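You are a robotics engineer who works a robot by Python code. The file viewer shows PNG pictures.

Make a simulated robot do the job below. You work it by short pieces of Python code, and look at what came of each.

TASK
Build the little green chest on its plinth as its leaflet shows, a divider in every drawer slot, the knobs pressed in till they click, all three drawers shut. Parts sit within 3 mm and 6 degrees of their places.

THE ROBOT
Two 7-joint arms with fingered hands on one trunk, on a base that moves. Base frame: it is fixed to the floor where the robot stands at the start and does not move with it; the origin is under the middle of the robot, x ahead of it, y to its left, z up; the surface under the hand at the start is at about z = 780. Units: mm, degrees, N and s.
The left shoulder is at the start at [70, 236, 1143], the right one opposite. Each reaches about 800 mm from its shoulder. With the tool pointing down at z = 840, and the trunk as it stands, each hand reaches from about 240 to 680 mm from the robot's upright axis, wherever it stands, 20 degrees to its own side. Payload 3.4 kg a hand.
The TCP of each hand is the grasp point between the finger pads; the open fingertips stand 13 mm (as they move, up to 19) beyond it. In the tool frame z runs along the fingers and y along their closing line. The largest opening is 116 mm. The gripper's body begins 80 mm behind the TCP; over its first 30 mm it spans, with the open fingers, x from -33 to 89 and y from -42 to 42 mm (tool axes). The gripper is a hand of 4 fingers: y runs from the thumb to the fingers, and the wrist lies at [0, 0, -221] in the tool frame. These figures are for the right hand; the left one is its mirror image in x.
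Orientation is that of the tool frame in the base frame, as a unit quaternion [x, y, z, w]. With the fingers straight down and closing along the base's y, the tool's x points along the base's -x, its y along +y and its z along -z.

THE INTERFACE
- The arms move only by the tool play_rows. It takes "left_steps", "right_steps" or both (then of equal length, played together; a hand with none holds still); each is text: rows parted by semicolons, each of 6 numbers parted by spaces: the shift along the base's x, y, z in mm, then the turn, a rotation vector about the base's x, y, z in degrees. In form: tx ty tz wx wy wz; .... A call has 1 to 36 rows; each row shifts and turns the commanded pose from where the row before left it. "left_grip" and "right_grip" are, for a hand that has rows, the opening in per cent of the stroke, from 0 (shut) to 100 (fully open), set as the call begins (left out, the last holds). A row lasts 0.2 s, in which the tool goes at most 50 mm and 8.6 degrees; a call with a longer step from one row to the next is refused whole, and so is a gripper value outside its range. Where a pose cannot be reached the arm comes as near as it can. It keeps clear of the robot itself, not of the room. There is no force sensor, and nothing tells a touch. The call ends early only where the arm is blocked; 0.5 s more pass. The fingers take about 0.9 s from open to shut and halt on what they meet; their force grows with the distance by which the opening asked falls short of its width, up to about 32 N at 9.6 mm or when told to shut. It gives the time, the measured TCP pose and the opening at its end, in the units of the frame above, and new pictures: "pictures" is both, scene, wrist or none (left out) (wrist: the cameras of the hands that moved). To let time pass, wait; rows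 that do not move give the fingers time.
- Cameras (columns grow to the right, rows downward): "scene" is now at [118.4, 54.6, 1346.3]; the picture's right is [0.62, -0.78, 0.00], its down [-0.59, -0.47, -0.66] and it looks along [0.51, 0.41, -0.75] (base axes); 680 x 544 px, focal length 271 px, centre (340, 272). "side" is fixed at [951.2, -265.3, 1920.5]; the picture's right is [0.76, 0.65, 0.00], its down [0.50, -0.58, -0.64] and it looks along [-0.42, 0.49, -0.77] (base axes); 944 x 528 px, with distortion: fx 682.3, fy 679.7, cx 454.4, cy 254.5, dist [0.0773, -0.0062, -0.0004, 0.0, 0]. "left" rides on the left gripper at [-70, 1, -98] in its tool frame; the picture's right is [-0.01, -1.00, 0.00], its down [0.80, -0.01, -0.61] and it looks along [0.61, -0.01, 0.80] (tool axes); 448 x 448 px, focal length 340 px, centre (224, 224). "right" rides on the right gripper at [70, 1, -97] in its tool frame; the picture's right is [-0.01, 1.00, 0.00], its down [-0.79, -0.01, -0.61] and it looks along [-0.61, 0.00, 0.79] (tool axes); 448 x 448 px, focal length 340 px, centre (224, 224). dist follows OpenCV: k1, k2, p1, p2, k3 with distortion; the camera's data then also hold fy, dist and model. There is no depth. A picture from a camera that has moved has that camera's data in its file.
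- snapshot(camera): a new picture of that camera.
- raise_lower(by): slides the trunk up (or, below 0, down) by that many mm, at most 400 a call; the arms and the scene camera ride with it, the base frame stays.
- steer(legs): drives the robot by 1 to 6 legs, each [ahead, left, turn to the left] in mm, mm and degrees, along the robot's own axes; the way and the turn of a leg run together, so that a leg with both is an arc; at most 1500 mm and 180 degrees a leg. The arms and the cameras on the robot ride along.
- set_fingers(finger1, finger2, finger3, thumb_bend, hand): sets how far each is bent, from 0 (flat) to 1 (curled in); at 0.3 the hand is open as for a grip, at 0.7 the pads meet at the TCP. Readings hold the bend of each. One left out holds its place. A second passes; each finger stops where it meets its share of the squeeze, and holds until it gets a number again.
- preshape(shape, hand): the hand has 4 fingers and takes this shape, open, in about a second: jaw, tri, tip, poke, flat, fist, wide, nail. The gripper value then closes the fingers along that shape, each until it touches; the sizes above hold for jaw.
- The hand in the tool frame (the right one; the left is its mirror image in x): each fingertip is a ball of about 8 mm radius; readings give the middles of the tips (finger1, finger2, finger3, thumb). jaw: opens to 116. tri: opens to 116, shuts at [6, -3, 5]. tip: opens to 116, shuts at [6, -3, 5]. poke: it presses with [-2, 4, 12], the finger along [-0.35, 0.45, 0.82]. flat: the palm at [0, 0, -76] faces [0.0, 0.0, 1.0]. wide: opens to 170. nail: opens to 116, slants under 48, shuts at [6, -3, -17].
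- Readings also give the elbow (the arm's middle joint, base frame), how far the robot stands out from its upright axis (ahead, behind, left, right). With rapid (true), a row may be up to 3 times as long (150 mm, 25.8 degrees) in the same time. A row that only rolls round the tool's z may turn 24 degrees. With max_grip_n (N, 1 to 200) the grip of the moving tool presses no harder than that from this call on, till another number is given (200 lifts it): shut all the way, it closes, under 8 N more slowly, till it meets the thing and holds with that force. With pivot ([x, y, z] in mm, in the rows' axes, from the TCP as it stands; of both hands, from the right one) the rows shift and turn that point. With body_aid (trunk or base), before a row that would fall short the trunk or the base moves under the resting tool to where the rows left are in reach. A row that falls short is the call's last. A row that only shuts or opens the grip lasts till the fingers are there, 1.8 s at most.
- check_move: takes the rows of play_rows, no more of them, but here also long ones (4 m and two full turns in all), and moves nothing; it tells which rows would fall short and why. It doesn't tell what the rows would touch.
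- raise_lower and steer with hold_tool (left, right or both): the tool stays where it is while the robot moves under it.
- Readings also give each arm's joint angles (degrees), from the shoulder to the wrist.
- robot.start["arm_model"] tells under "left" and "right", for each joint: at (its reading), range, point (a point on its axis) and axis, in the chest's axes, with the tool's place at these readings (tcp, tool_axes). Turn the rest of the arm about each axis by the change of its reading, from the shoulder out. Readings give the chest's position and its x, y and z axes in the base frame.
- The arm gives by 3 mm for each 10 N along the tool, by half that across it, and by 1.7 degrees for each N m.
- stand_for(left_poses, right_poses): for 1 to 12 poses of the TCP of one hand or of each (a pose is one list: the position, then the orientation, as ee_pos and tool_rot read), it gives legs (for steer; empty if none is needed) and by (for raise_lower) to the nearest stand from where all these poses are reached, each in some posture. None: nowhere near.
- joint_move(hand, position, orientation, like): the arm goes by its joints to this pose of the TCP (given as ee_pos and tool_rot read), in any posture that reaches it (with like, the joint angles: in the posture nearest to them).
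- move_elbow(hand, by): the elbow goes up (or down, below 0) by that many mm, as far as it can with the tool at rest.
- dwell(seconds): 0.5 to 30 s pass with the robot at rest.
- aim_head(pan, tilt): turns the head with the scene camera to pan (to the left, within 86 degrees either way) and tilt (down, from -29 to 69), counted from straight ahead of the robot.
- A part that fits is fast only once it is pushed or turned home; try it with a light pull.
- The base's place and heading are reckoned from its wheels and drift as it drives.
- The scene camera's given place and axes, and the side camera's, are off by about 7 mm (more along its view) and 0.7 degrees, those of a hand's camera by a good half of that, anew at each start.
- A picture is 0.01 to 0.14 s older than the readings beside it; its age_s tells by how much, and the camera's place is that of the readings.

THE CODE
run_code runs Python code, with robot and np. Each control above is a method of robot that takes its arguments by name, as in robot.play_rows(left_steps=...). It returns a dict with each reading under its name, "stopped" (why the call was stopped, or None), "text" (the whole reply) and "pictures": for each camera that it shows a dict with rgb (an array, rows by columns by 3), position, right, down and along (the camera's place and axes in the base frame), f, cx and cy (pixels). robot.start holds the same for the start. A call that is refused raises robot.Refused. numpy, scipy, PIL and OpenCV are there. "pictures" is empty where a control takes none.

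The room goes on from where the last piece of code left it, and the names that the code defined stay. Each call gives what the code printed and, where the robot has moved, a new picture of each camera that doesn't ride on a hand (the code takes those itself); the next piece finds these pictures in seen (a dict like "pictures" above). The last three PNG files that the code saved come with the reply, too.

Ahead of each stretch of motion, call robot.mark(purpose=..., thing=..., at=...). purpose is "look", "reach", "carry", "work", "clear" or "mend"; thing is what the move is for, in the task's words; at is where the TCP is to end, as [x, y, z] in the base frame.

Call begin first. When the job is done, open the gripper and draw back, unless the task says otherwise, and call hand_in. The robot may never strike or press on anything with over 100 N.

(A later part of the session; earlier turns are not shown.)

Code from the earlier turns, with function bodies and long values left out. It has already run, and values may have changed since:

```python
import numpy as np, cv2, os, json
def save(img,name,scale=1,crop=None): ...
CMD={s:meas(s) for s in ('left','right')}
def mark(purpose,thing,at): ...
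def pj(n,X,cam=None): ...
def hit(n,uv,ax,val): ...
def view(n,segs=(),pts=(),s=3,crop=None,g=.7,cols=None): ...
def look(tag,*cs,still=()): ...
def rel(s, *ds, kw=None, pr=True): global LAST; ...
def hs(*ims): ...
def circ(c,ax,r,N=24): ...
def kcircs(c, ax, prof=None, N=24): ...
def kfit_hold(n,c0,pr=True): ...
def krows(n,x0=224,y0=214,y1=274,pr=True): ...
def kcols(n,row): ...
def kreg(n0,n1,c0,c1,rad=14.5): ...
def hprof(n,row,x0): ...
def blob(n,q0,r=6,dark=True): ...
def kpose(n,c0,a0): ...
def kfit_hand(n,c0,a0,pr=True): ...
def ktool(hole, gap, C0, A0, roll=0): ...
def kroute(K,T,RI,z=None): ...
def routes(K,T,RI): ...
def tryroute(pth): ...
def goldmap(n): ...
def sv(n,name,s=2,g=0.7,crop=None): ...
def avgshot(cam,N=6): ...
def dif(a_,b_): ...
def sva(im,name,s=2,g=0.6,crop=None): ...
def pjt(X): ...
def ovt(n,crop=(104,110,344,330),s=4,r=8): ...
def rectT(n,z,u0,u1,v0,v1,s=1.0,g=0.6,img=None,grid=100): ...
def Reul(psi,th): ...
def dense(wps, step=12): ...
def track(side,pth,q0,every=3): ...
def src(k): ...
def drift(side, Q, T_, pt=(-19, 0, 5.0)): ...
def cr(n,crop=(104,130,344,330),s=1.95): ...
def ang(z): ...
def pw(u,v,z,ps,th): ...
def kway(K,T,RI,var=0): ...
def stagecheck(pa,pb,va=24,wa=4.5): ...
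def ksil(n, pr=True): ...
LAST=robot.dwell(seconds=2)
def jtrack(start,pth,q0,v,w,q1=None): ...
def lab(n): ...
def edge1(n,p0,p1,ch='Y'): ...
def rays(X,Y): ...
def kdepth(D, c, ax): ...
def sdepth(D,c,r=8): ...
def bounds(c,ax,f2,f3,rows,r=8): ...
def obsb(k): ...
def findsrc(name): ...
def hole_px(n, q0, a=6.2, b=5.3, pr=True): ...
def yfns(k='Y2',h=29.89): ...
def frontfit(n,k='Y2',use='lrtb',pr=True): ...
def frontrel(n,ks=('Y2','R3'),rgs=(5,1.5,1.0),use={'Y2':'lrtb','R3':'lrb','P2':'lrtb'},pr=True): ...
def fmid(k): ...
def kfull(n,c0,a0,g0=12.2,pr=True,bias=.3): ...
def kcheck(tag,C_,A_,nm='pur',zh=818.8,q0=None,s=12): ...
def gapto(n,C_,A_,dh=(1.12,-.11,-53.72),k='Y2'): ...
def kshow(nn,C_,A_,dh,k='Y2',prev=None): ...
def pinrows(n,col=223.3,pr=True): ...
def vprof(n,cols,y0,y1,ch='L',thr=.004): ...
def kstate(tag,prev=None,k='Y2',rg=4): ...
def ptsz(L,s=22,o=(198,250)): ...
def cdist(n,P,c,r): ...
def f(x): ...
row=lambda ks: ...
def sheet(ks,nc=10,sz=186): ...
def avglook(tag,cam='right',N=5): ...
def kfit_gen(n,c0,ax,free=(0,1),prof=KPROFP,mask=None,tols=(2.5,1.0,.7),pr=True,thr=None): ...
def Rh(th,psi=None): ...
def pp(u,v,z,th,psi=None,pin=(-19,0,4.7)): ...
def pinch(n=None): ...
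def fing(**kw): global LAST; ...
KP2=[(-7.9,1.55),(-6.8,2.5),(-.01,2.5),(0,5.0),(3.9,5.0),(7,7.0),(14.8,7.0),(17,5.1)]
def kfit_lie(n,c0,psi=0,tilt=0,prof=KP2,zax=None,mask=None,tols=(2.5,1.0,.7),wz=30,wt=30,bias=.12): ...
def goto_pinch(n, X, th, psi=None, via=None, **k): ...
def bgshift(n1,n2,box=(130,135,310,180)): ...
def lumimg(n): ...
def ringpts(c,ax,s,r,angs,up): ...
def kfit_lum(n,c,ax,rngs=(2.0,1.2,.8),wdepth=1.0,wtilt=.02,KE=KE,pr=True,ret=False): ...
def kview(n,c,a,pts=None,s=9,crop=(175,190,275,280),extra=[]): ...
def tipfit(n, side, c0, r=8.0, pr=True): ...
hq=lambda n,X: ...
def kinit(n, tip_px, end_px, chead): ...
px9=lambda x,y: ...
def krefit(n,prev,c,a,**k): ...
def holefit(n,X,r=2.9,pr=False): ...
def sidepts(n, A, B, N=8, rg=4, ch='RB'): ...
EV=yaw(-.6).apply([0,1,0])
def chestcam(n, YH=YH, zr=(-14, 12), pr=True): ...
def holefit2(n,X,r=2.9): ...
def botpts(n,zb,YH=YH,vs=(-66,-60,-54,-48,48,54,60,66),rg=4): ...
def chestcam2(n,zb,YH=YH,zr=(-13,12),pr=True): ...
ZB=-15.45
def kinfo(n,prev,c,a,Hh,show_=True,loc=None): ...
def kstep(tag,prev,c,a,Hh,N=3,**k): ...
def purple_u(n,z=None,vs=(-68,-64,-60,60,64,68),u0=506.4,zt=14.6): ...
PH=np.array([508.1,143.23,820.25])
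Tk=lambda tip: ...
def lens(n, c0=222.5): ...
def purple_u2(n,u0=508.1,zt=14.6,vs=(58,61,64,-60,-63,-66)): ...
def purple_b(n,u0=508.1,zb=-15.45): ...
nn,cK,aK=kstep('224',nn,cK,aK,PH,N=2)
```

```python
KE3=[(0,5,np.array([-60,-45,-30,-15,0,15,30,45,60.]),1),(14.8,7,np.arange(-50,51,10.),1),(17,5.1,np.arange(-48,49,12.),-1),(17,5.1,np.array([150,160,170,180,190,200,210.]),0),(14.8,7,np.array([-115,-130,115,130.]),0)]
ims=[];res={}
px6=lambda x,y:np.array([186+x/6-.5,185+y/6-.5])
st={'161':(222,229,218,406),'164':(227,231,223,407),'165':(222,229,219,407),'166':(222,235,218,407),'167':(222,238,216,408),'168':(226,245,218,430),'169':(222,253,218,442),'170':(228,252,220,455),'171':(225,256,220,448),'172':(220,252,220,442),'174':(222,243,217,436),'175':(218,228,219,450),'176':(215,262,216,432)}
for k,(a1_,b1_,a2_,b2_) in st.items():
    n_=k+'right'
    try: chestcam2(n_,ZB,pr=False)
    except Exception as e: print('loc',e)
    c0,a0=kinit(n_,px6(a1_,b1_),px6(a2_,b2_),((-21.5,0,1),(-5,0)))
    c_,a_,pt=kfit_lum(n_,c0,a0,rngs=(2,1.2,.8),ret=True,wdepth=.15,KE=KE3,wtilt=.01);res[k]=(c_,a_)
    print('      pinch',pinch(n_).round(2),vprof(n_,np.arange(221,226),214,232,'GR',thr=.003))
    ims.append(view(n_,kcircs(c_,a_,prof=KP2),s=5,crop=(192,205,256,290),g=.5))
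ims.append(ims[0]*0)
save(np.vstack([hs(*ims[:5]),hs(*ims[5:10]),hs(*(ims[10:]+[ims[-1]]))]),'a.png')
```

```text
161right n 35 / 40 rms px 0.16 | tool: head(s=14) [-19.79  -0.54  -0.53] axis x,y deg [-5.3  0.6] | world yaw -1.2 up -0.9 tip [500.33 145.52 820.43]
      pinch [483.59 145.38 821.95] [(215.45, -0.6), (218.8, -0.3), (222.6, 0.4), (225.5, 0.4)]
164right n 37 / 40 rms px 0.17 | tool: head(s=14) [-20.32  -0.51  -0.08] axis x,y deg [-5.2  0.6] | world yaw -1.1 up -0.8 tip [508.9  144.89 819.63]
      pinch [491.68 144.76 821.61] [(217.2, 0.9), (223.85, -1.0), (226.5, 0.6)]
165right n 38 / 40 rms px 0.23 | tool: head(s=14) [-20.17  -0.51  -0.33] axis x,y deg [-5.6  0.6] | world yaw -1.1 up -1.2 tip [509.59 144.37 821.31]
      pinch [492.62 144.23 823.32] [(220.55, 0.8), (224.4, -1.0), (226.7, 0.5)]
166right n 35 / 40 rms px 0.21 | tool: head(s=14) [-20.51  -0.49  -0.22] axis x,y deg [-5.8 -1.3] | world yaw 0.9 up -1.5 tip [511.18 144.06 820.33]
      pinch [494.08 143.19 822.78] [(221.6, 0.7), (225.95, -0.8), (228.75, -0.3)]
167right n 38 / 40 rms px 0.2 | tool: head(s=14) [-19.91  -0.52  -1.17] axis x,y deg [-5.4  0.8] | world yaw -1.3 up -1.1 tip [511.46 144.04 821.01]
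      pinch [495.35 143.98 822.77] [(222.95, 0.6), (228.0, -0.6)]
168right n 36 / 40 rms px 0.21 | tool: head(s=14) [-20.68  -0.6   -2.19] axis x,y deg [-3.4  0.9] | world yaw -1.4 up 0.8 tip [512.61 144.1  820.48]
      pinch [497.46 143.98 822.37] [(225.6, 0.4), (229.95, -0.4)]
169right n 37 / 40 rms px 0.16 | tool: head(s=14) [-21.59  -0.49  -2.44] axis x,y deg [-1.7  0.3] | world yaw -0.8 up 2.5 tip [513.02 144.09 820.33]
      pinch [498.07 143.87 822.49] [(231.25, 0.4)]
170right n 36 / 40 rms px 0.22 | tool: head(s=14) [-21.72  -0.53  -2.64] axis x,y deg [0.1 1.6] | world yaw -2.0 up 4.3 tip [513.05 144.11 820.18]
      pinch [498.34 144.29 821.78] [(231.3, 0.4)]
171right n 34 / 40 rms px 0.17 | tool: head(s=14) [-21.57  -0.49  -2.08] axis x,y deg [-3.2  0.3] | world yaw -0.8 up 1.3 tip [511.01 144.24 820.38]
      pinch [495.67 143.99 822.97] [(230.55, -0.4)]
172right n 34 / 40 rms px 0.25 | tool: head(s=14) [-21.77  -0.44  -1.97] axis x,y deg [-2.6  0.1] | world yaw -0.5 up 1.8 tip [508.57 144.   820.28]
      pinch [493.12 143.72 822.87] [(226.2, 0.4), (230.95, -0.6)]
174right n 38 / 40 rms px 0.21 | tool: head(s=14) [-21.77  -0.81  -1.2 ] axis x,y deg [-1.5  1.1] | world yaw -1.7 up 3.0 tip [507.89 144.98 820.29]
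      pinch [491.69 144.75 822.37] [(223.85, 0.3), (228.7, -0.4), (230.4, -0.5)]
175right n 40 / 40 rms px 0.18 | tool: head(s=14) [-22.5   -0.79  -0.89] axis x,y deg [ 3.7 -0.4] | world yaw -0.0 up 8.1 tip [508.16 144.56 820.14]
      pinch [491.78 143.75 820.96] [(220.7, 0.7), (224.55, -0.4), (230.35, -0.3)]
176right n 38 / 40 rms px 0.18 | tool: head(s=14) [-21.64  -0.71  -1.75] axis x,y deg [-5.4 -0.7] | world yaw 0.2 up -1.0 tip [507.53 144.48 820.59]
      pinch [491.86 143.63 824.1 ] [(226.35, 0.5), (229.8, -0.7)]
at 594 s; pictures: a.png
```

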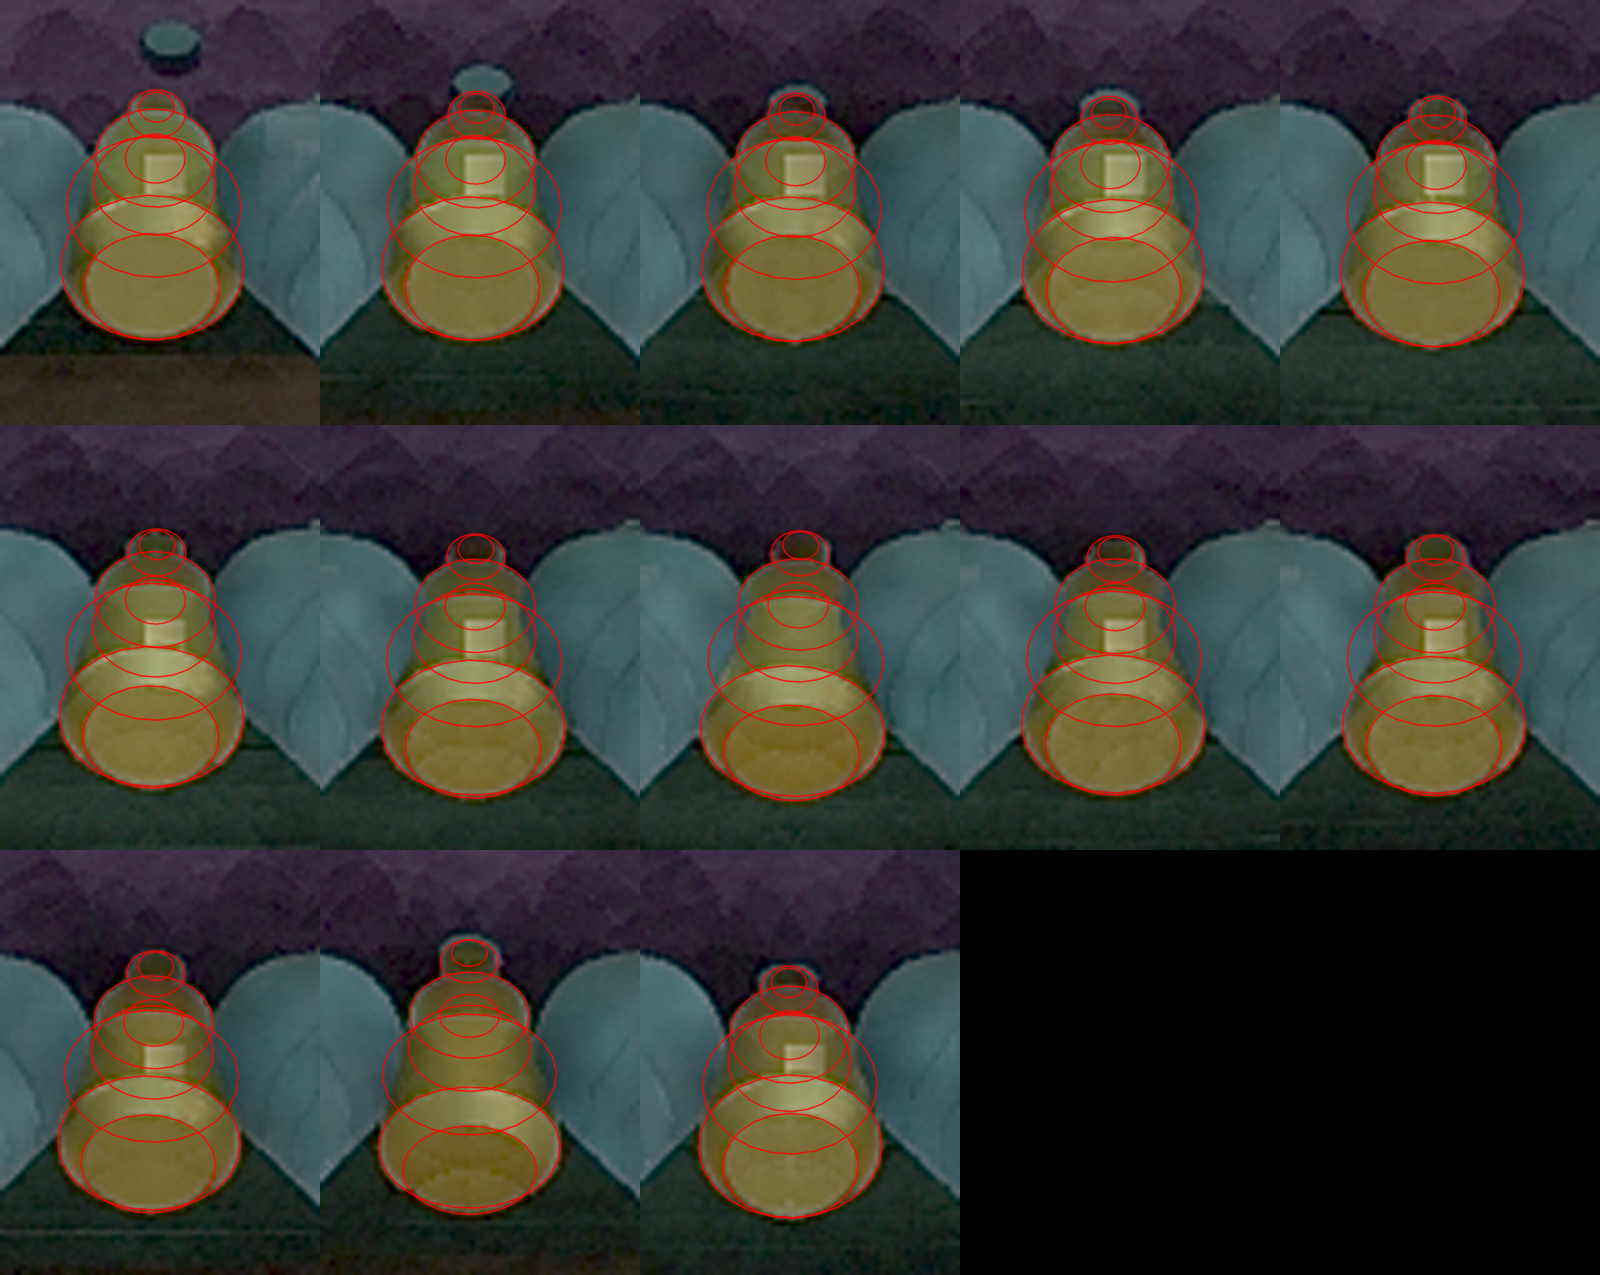

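```python
PH=np.array([510.9,144.15,820.25])
rel('right',(0,0,0),(1,0,.1),(1,0,.1),(1,0,.1),kw=dict(max_grip_n=12))
nn,cK,aK=kstep('225',nn,cK,aK,PH,N=1);lens(nn);print(purple_u2(nn,u0=510.8))
```

```text
right [488.6 146.1 840.2] err [-1.2  1.4 -1.3] rot [-0.1  0.1 -0.3] w 2.9 q [ -7  22 -86 111  91  95   2] 
225right n 35 / 44 rms px 0.25 | tool: head(s=14) [-18.74   0.45   1.62] axis x,y deg [ 5.6 -0.3] | world yaw -1.3 up -0.6 tip [511.17 143.84 821.39]
   pinch [492.31 144.7  821.  ] pinch-cmd [-0.09  0.1  -1.07] hole - tip [-0.27  0.31 -1.14] tips [[-18.6, 12.3, 5.2], [-19.6, -12.2, 5.2]]
   lens rows [(210.15, 0.7), (213.55, -0.6)]
[512.83 511.22 510.8  510.96 510.86 510.12]
at 596 s; pictures: scene, side, b.png
```

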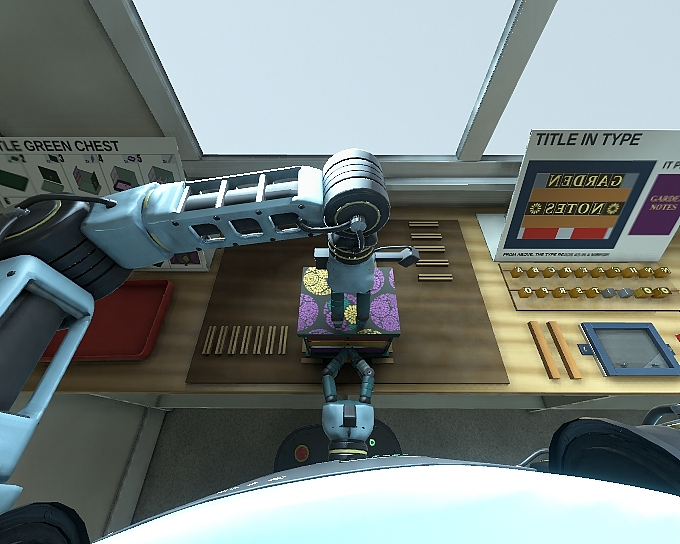

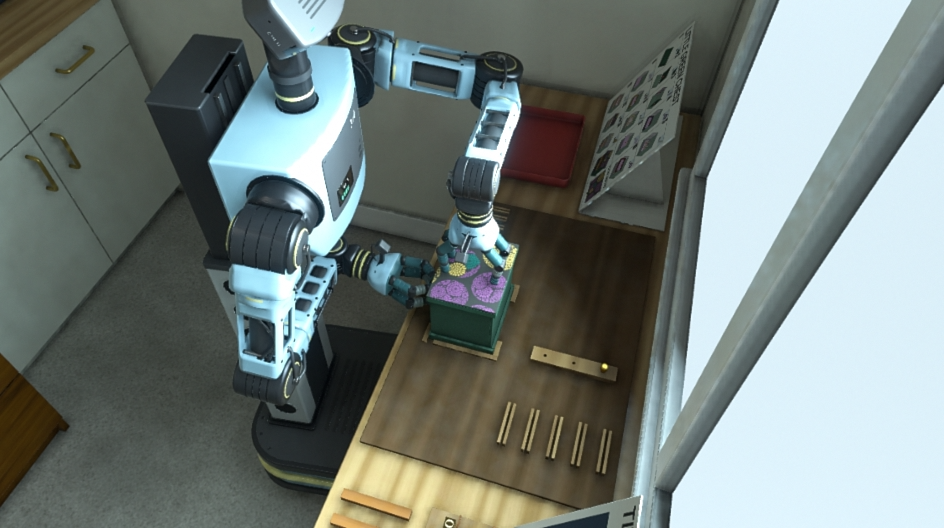

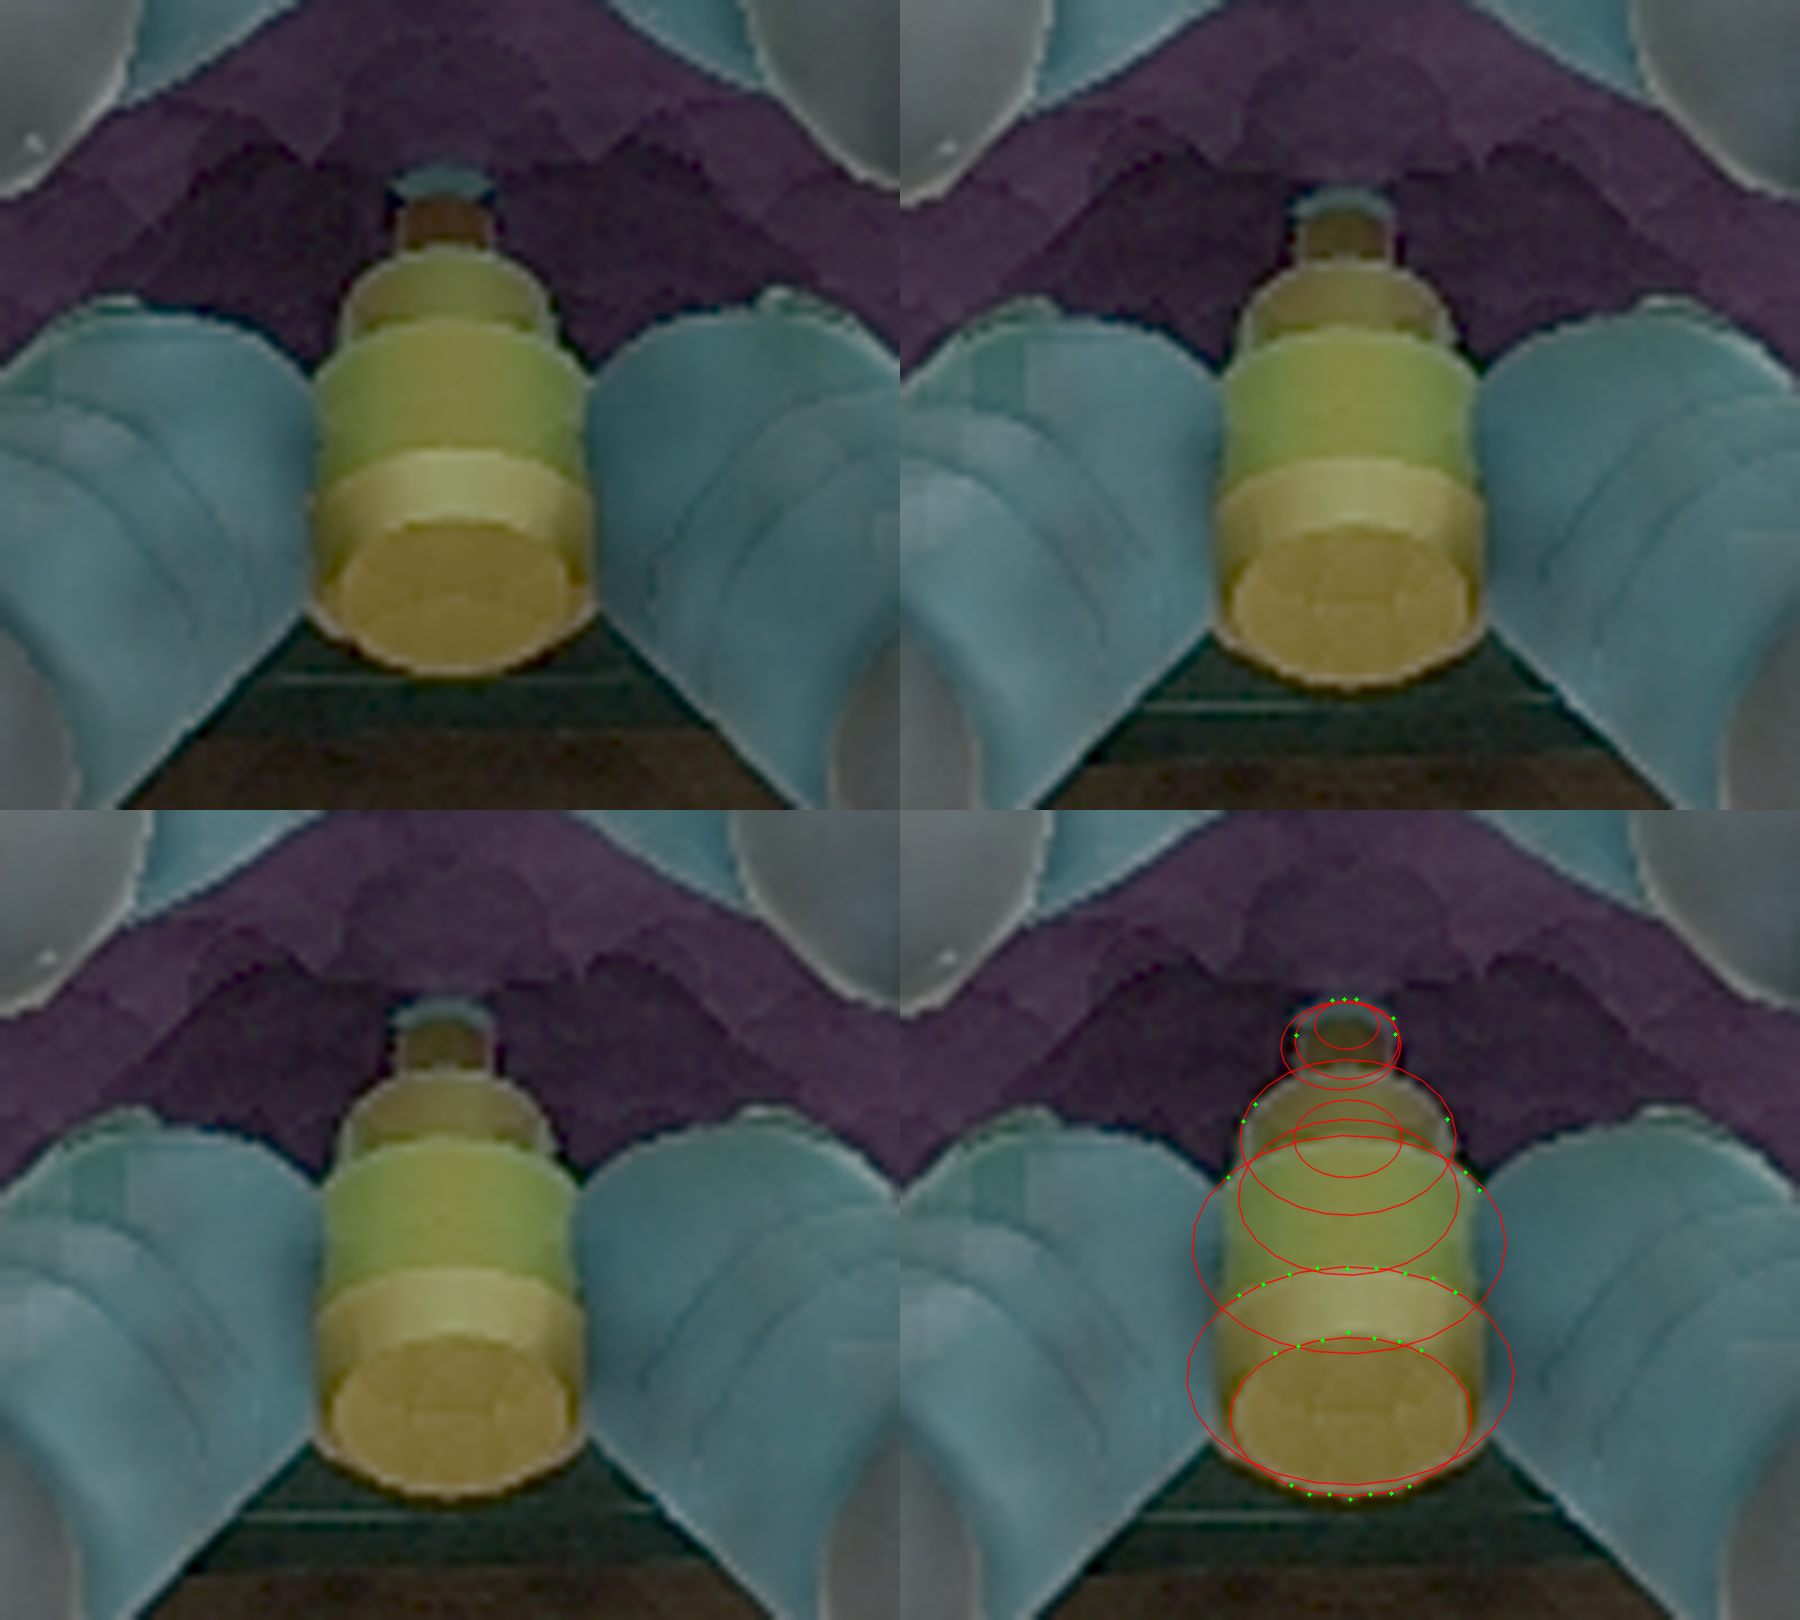

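```python
KE4=[(0,5,np.array([-70,-55,-40,-25,-10,10,25,40,55,70.]),1),(7,7,np.array([-25,-10,10,25.]),1),(14.8,7,np.arange(-40,41,10.),1),(17,5.1,np.arange(-48,49,12.),-1),(17,5.1,np.array([150,160,170,180,190,200,210.]),0)]
def kinfo(n,prev,c,a,Hh,show_=True,loc=None,KE_=None,rngs=(2.5,1.2,.8)):
    (loc or (lambda n:chestcam2(n,ZB,pr=False)))(n)
    c_,a_,pt=krefit(n,prev,c,a,rngs=rngs,wdepth=.3,KE=KE_ or KE4)
    cp=CMD['right'][0]+CMD['right'][1].apply([-19,0,4.7]);print('   pinch',pinch(n).round(2),'pinch-cmd',(pinch(n)-cp).round(2),'hole - tip',(Hh-c_-7.9*a_).round(2),'tips',LAST['right_fingertips'][1:3])
    if show_: save(np.vstack([hs(view(prev,s=9,crop=(175,190,275,280),g=.5),view(n,s=9,crop=(175,190,275,280),g=.5)),kview(n,c_,a_,pt,extra=circ(Hh,[1,0,0],2.9))]),'b.png')
    return n,c_,a_
c0,a0=kinit(nn,px9(443,207),px9(450,526),((-19.5,.4,2),(3,0)));cK,aK=kfit_lum(nn,c0,a0,rngs=(1.5,.8),wdepth=.3,KE=KE4)
rel('right',(0,0,-.3),(1.2,-.1,-.2),(1.2,-.1,0),(1.1,0,0),kw=dict(max_grip_n=22))
nn,cK,aK=kstep('226',nn,cK,aK,PH,N=1);lens(nn)
```

```text
225right n 37 / 39 rms px 0.18 | tool: head(s=14) [-19.61   0.4    2.49] axis x,y deg [ 4.3 -0.6] | world yaw -1.0 up -1.9 tip [511.92 143.99 819.9 ]
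right [491.5 145.4 840.4] err [-1.9  0.9 -0.6] rot [-0.1  0.1 -0.3] w 3.2 q [ -7  22 -86 111  91  94   2] 
226right n 37 / 39 rms px 0.15 | tool: head(s=14) [-19.3    0.39   1.59] axis x,y deg [ 5.6 -0.5] | world yaw -1.2 up -0.6 tip [512.87 144.07 820.35]
   pinch [494.12 144.82 820.56] pinch-cmd [-1.79  0.42 -1.01] hole - tip [-1.97  0.08 -0.1 ] tips [[-18.6, 11.7, 4.2], [-19.5, -11.1, 6.3]]
   lens rows [(212.3, 0.7)]
at 598 s; pictures: scene, side, b.png
```

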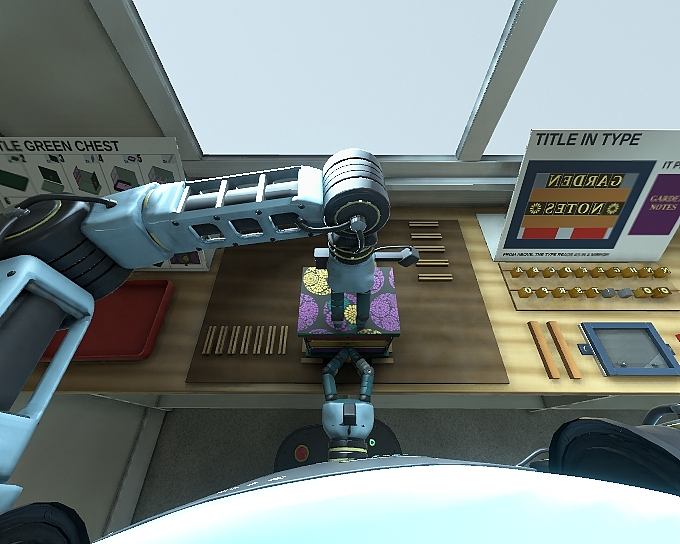

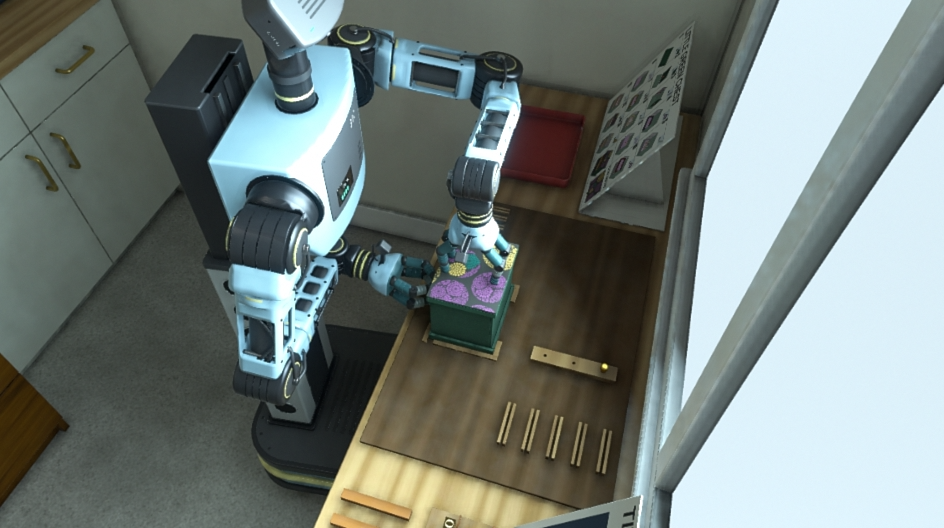

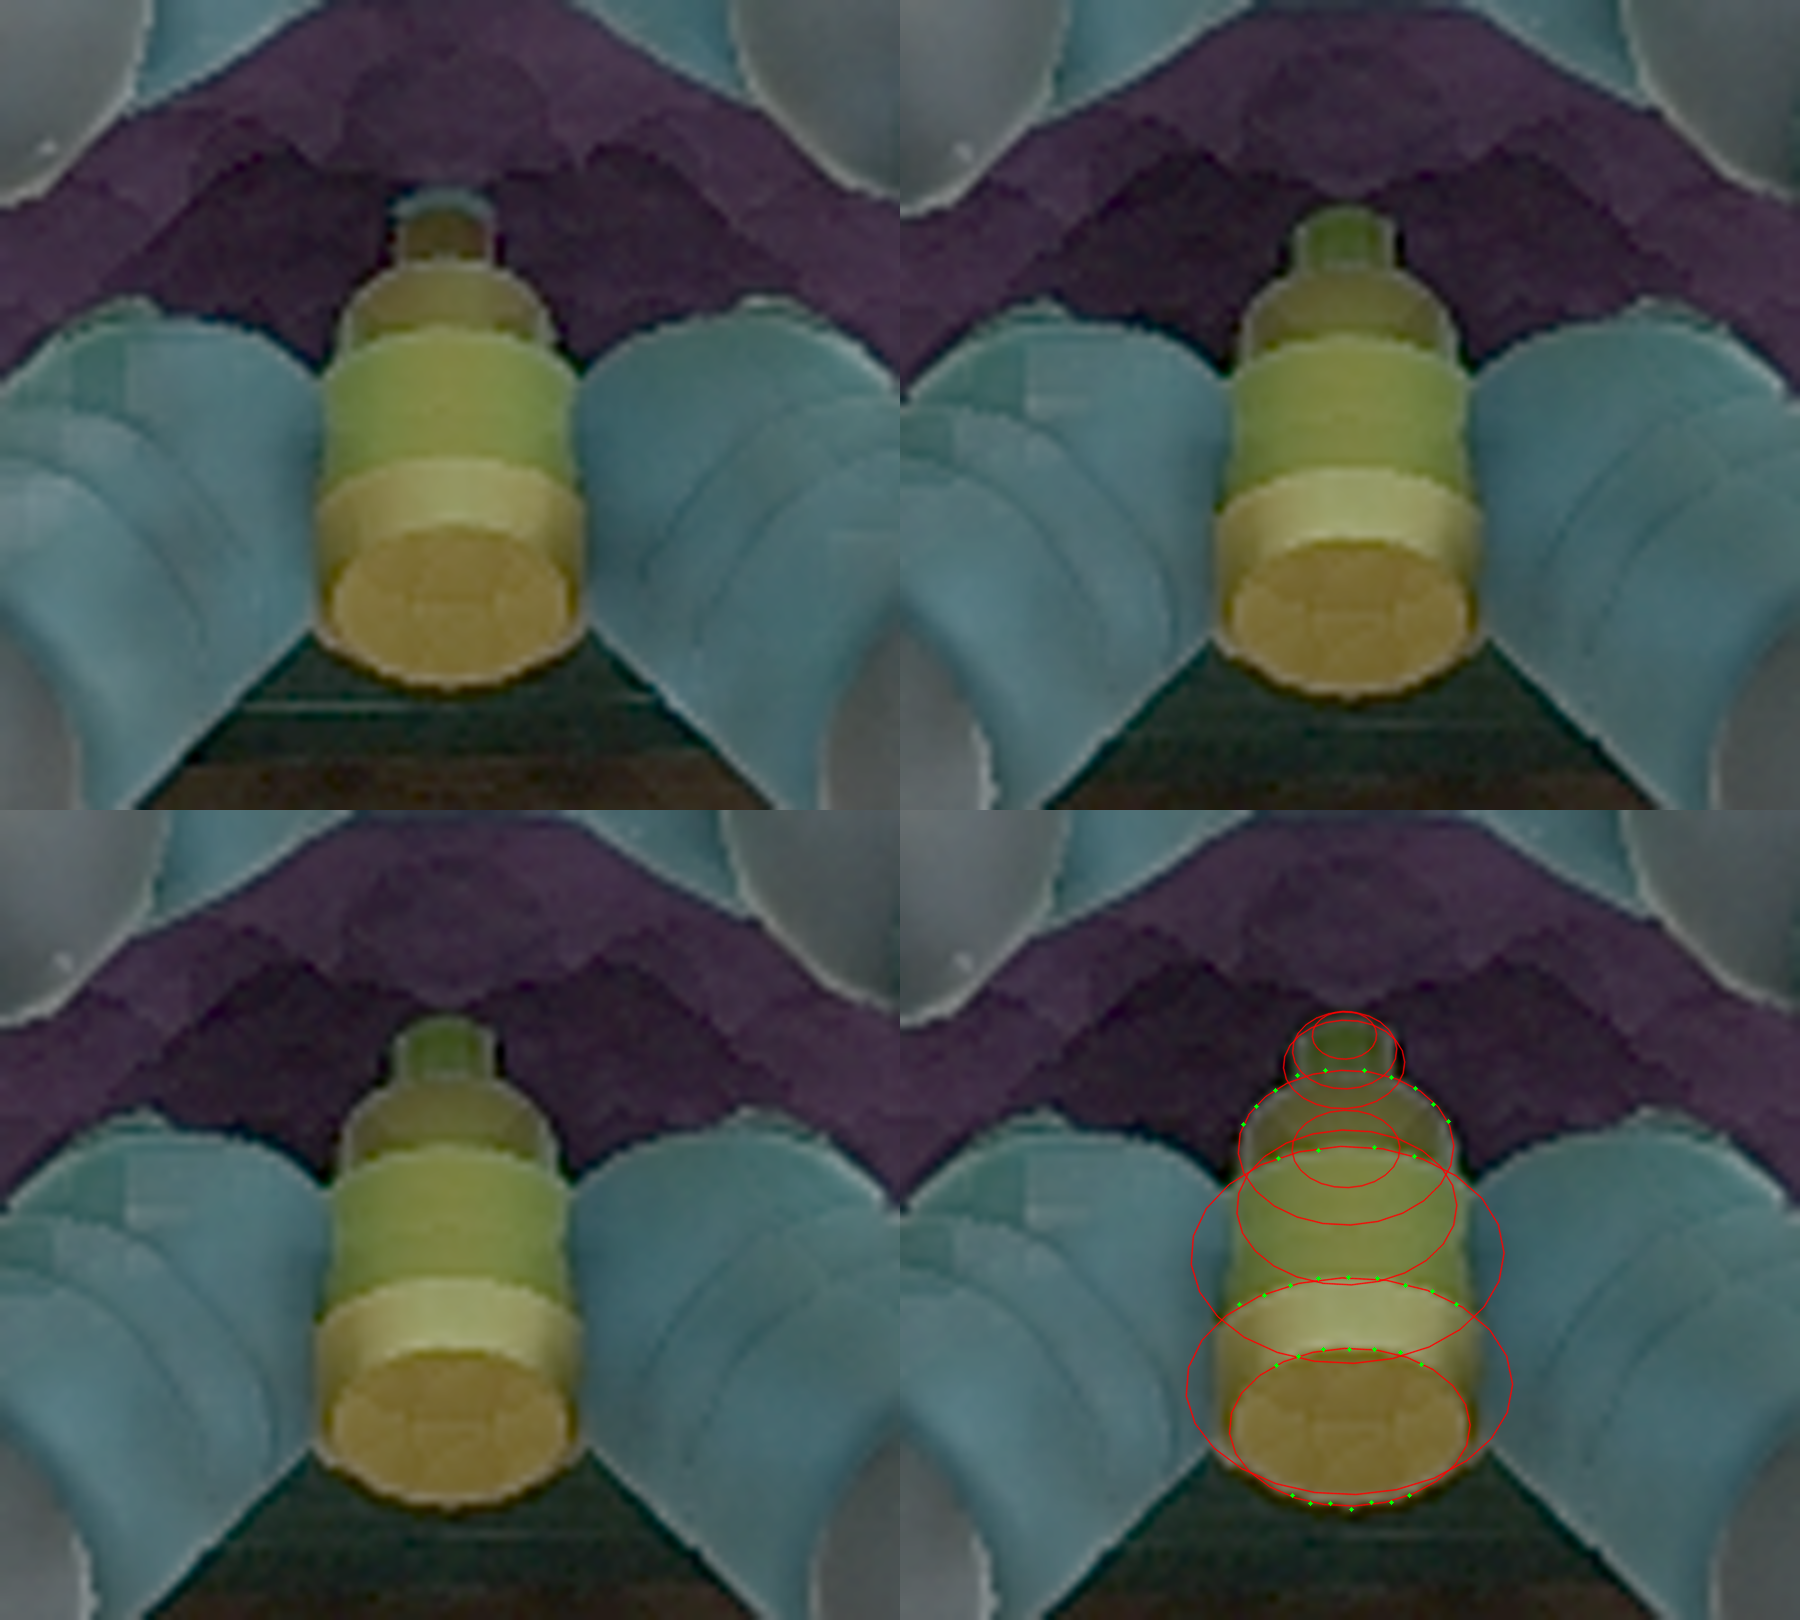

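```python
rel('right',(0,0,0),(1.3,-.05,0),(1.4,-.05,.05),(1.3,0,.05),kw=dict(max_grip_n=32))
nn,cK,aK=kstep('227',nn,cK,aK,PH,N=1,rngs=(4,2,1.2,.8))
save(view(nn,s=3,g=.55),'a.png')
```

```text
right [494.1 145.3 841.1] err [-3.2  0.9  0. ] rot [-0.1  0.1 -0.3] w 3.8 q [ -7  22 -85 111  92  94   2] 
227right n 37 / 39 rms px 0.14 | tool: head(s=14) [-19.34   0.41   1.15] axis x,y deg [ 2.1 -0.5] | world yaw -1.1 up -4.3 tip [514.64 143.98 819.86]
   pinch [496.39 144.73 821.45] pinch-cmd [-3.51  0.43 -0.22] hole - tip [-3.74  0.17  0.39] tips [[-19.1, 11.0, 4.0], [-18.8, -10.8, 4.0]]
at 600 s; pictures: scene, side, b.png, a.png
```

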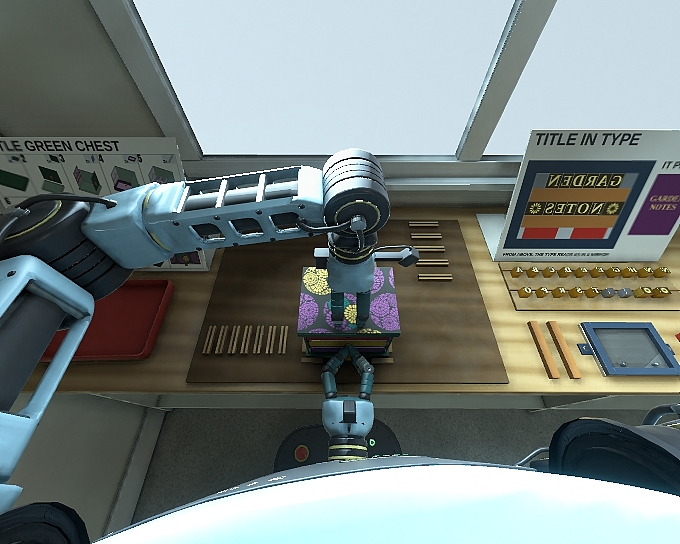

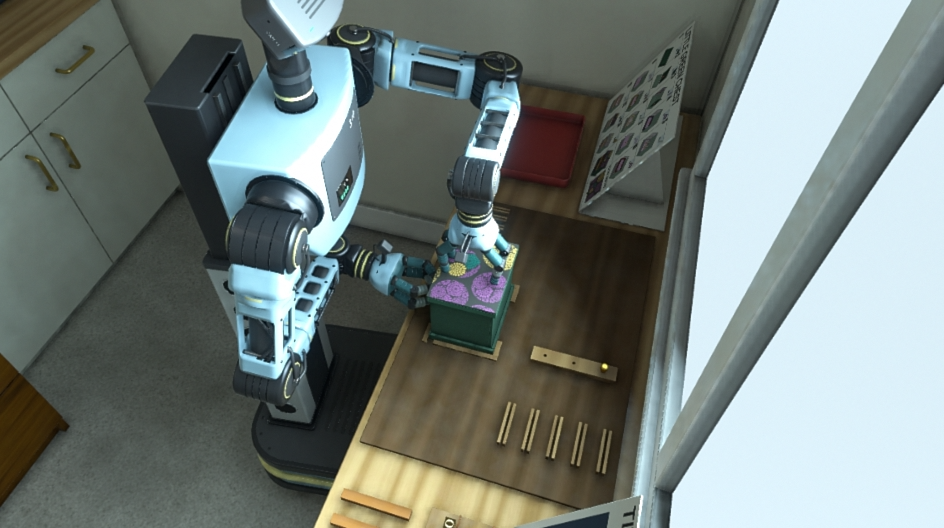

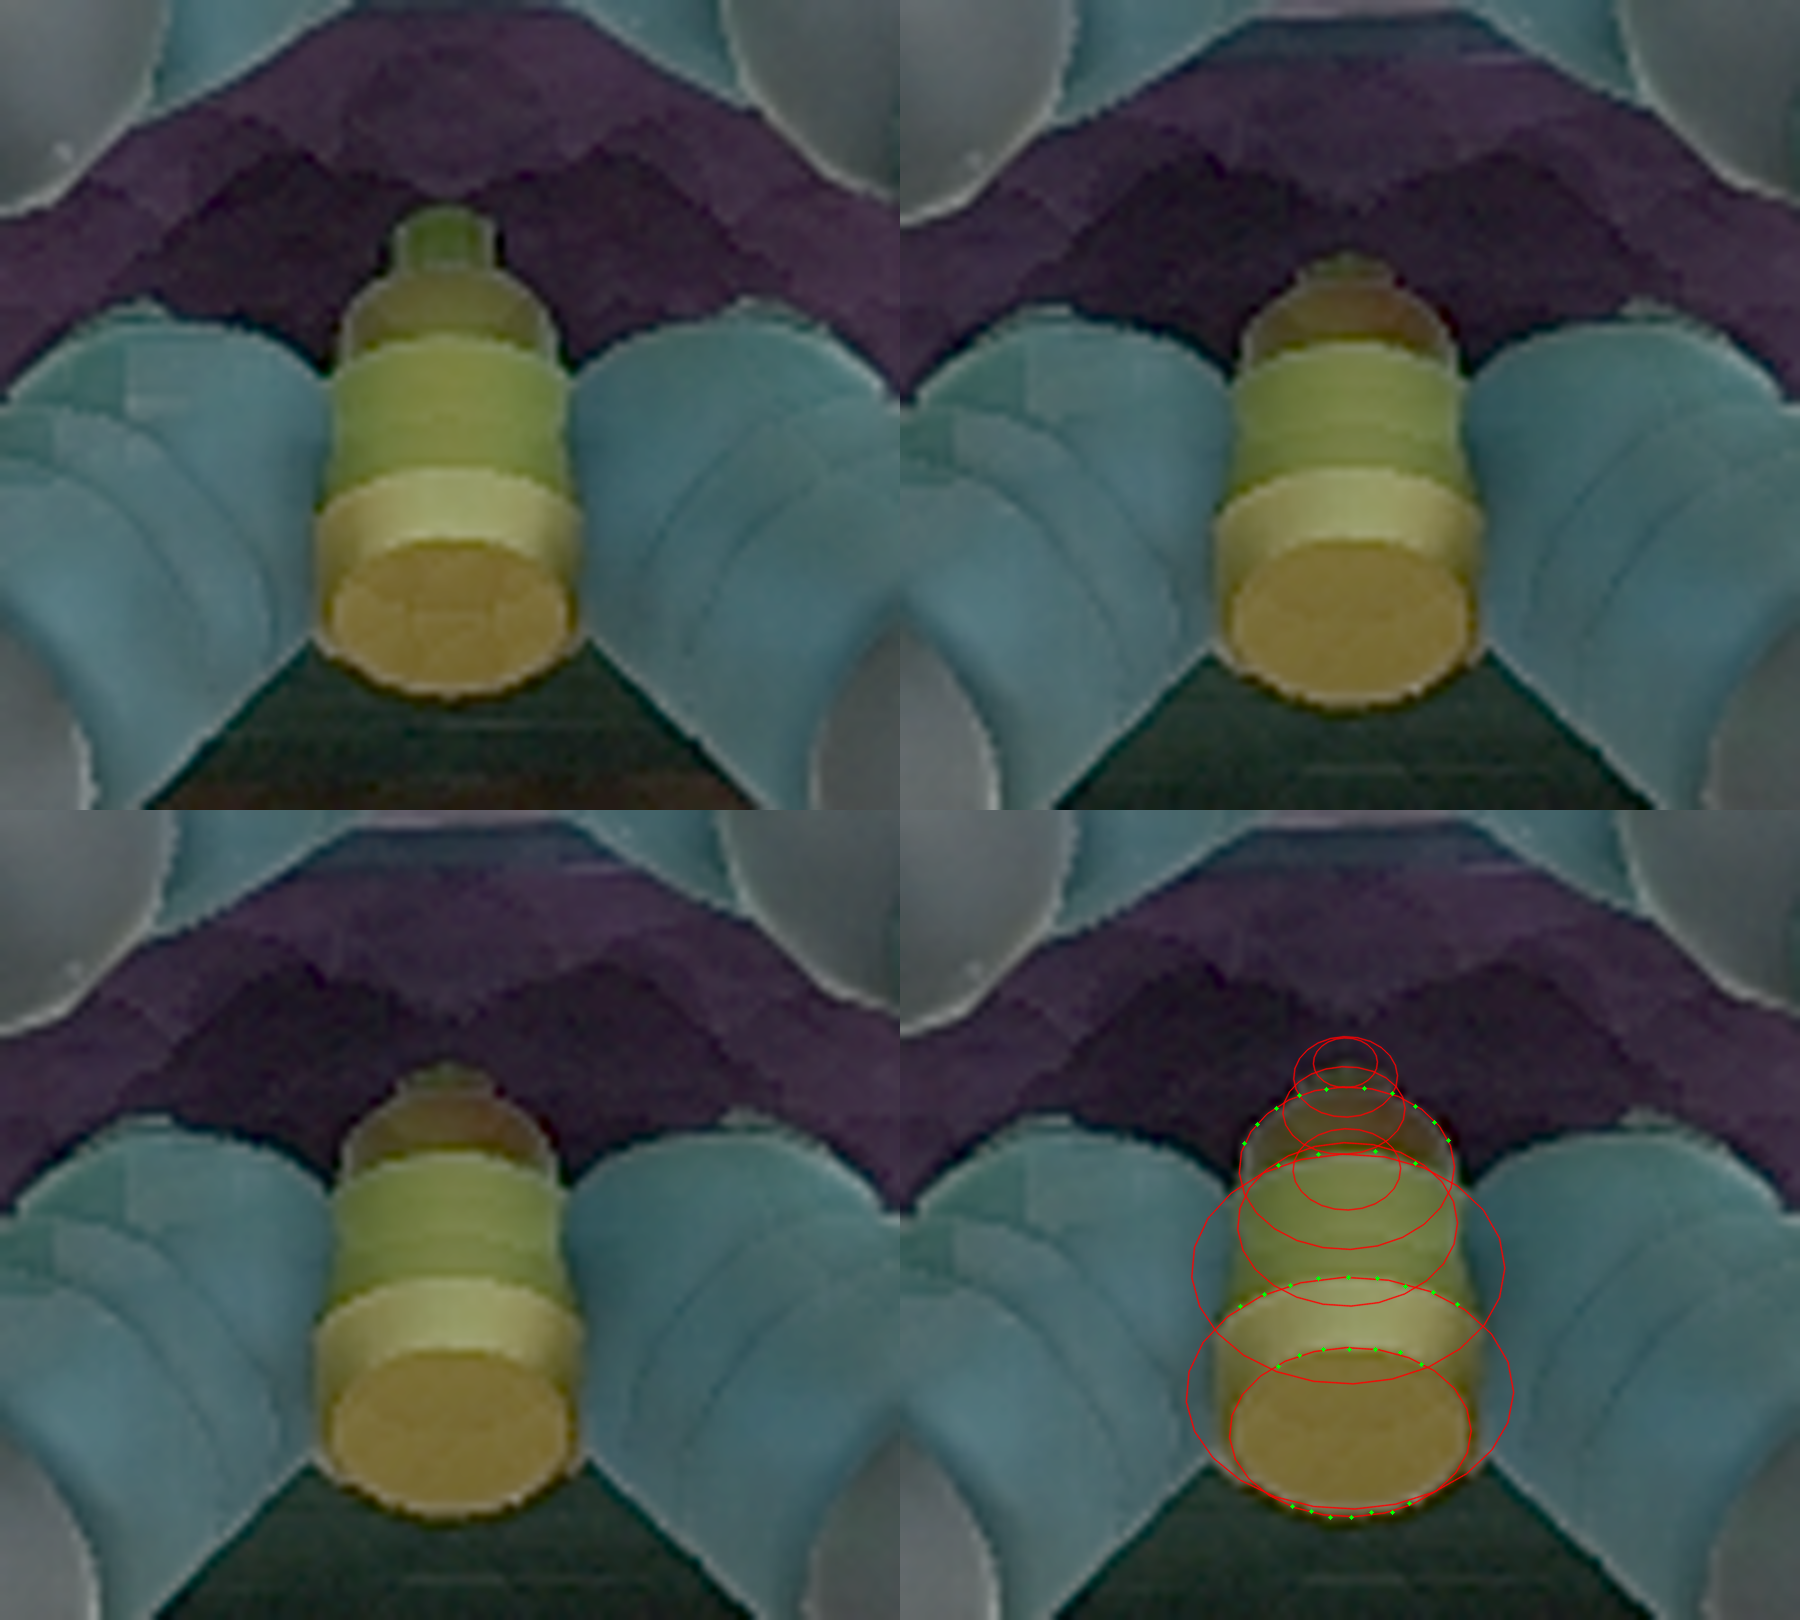

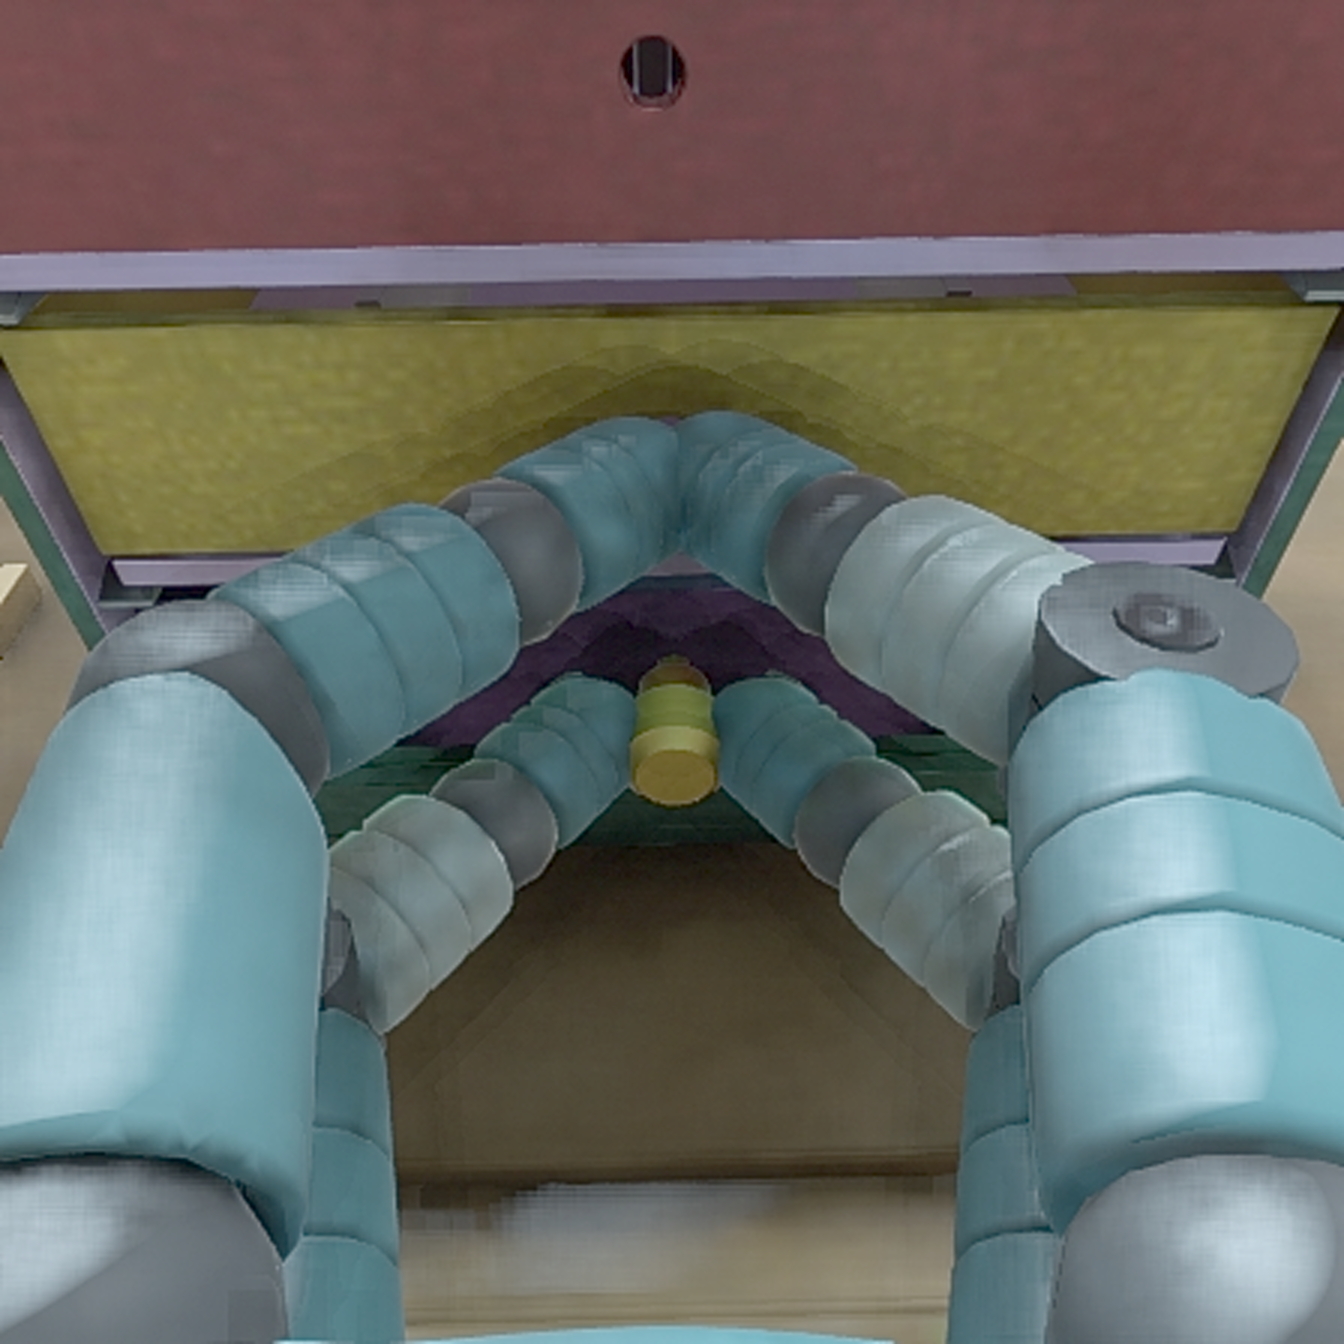

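```python
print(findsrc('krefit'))
print(LAST['text'])
look('228','scene','side')
print(cK,aK,PH,nn)
save(hs(view('228scene',s=2,crop=(140,100,540,544),g=.7),view('228side',s=3,crop=(300,150,620,450),g=.7)),'a.png')
save(np.vstack([hs(view(nn,s=2,g=.5),view(nn,s=9,crop=(175,190,275,280),g=.5)),kview(nn,cK,aK,extra=circ(PH,[1,0,0],2.9))[:, :1796]]),'b.png')
```

```text
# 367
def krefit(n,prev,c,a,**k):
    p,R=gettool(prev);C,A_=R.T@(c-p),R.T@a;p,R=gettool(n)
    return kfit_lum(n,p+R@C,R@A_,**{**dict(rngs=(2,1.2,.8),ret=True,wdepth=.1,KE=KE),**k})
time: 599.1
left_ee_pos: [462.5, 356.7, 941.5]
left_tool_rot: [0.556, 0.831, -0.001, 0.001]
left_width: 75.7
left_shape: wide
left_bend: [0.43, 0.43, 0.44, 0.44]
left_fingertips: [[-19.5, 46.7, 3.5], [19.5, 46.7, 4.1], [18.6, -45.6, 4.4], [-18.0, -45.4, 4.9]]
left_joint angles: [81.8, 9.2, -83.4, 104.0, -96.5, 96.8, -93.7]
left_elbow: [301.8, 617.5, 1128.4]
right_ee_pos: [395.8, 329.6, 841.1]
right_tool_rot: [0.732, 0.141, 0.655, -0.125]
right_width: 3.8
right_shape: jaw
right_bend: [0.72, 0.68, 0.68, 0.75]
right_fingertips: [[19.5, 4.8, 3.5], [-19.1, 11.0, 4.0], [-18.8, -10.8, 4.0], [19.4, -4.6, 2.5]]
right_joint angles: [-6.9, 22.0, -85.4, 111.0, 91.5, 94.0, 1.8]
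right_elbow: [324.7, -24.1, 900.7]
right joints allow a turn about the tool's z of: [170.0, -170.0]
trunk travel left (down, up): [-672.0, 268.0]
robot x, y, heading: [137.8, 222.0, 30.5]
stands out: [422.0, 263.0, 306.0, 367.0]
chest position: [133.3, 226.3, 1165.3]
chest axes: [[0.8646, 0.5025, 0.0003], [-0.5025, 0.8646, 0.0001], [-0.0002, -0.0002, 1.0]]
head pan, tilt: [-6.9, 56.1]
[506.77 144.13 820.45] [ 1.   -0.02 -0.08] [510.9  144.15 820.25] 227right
at 604 s; pictures: a.png, b.png
```

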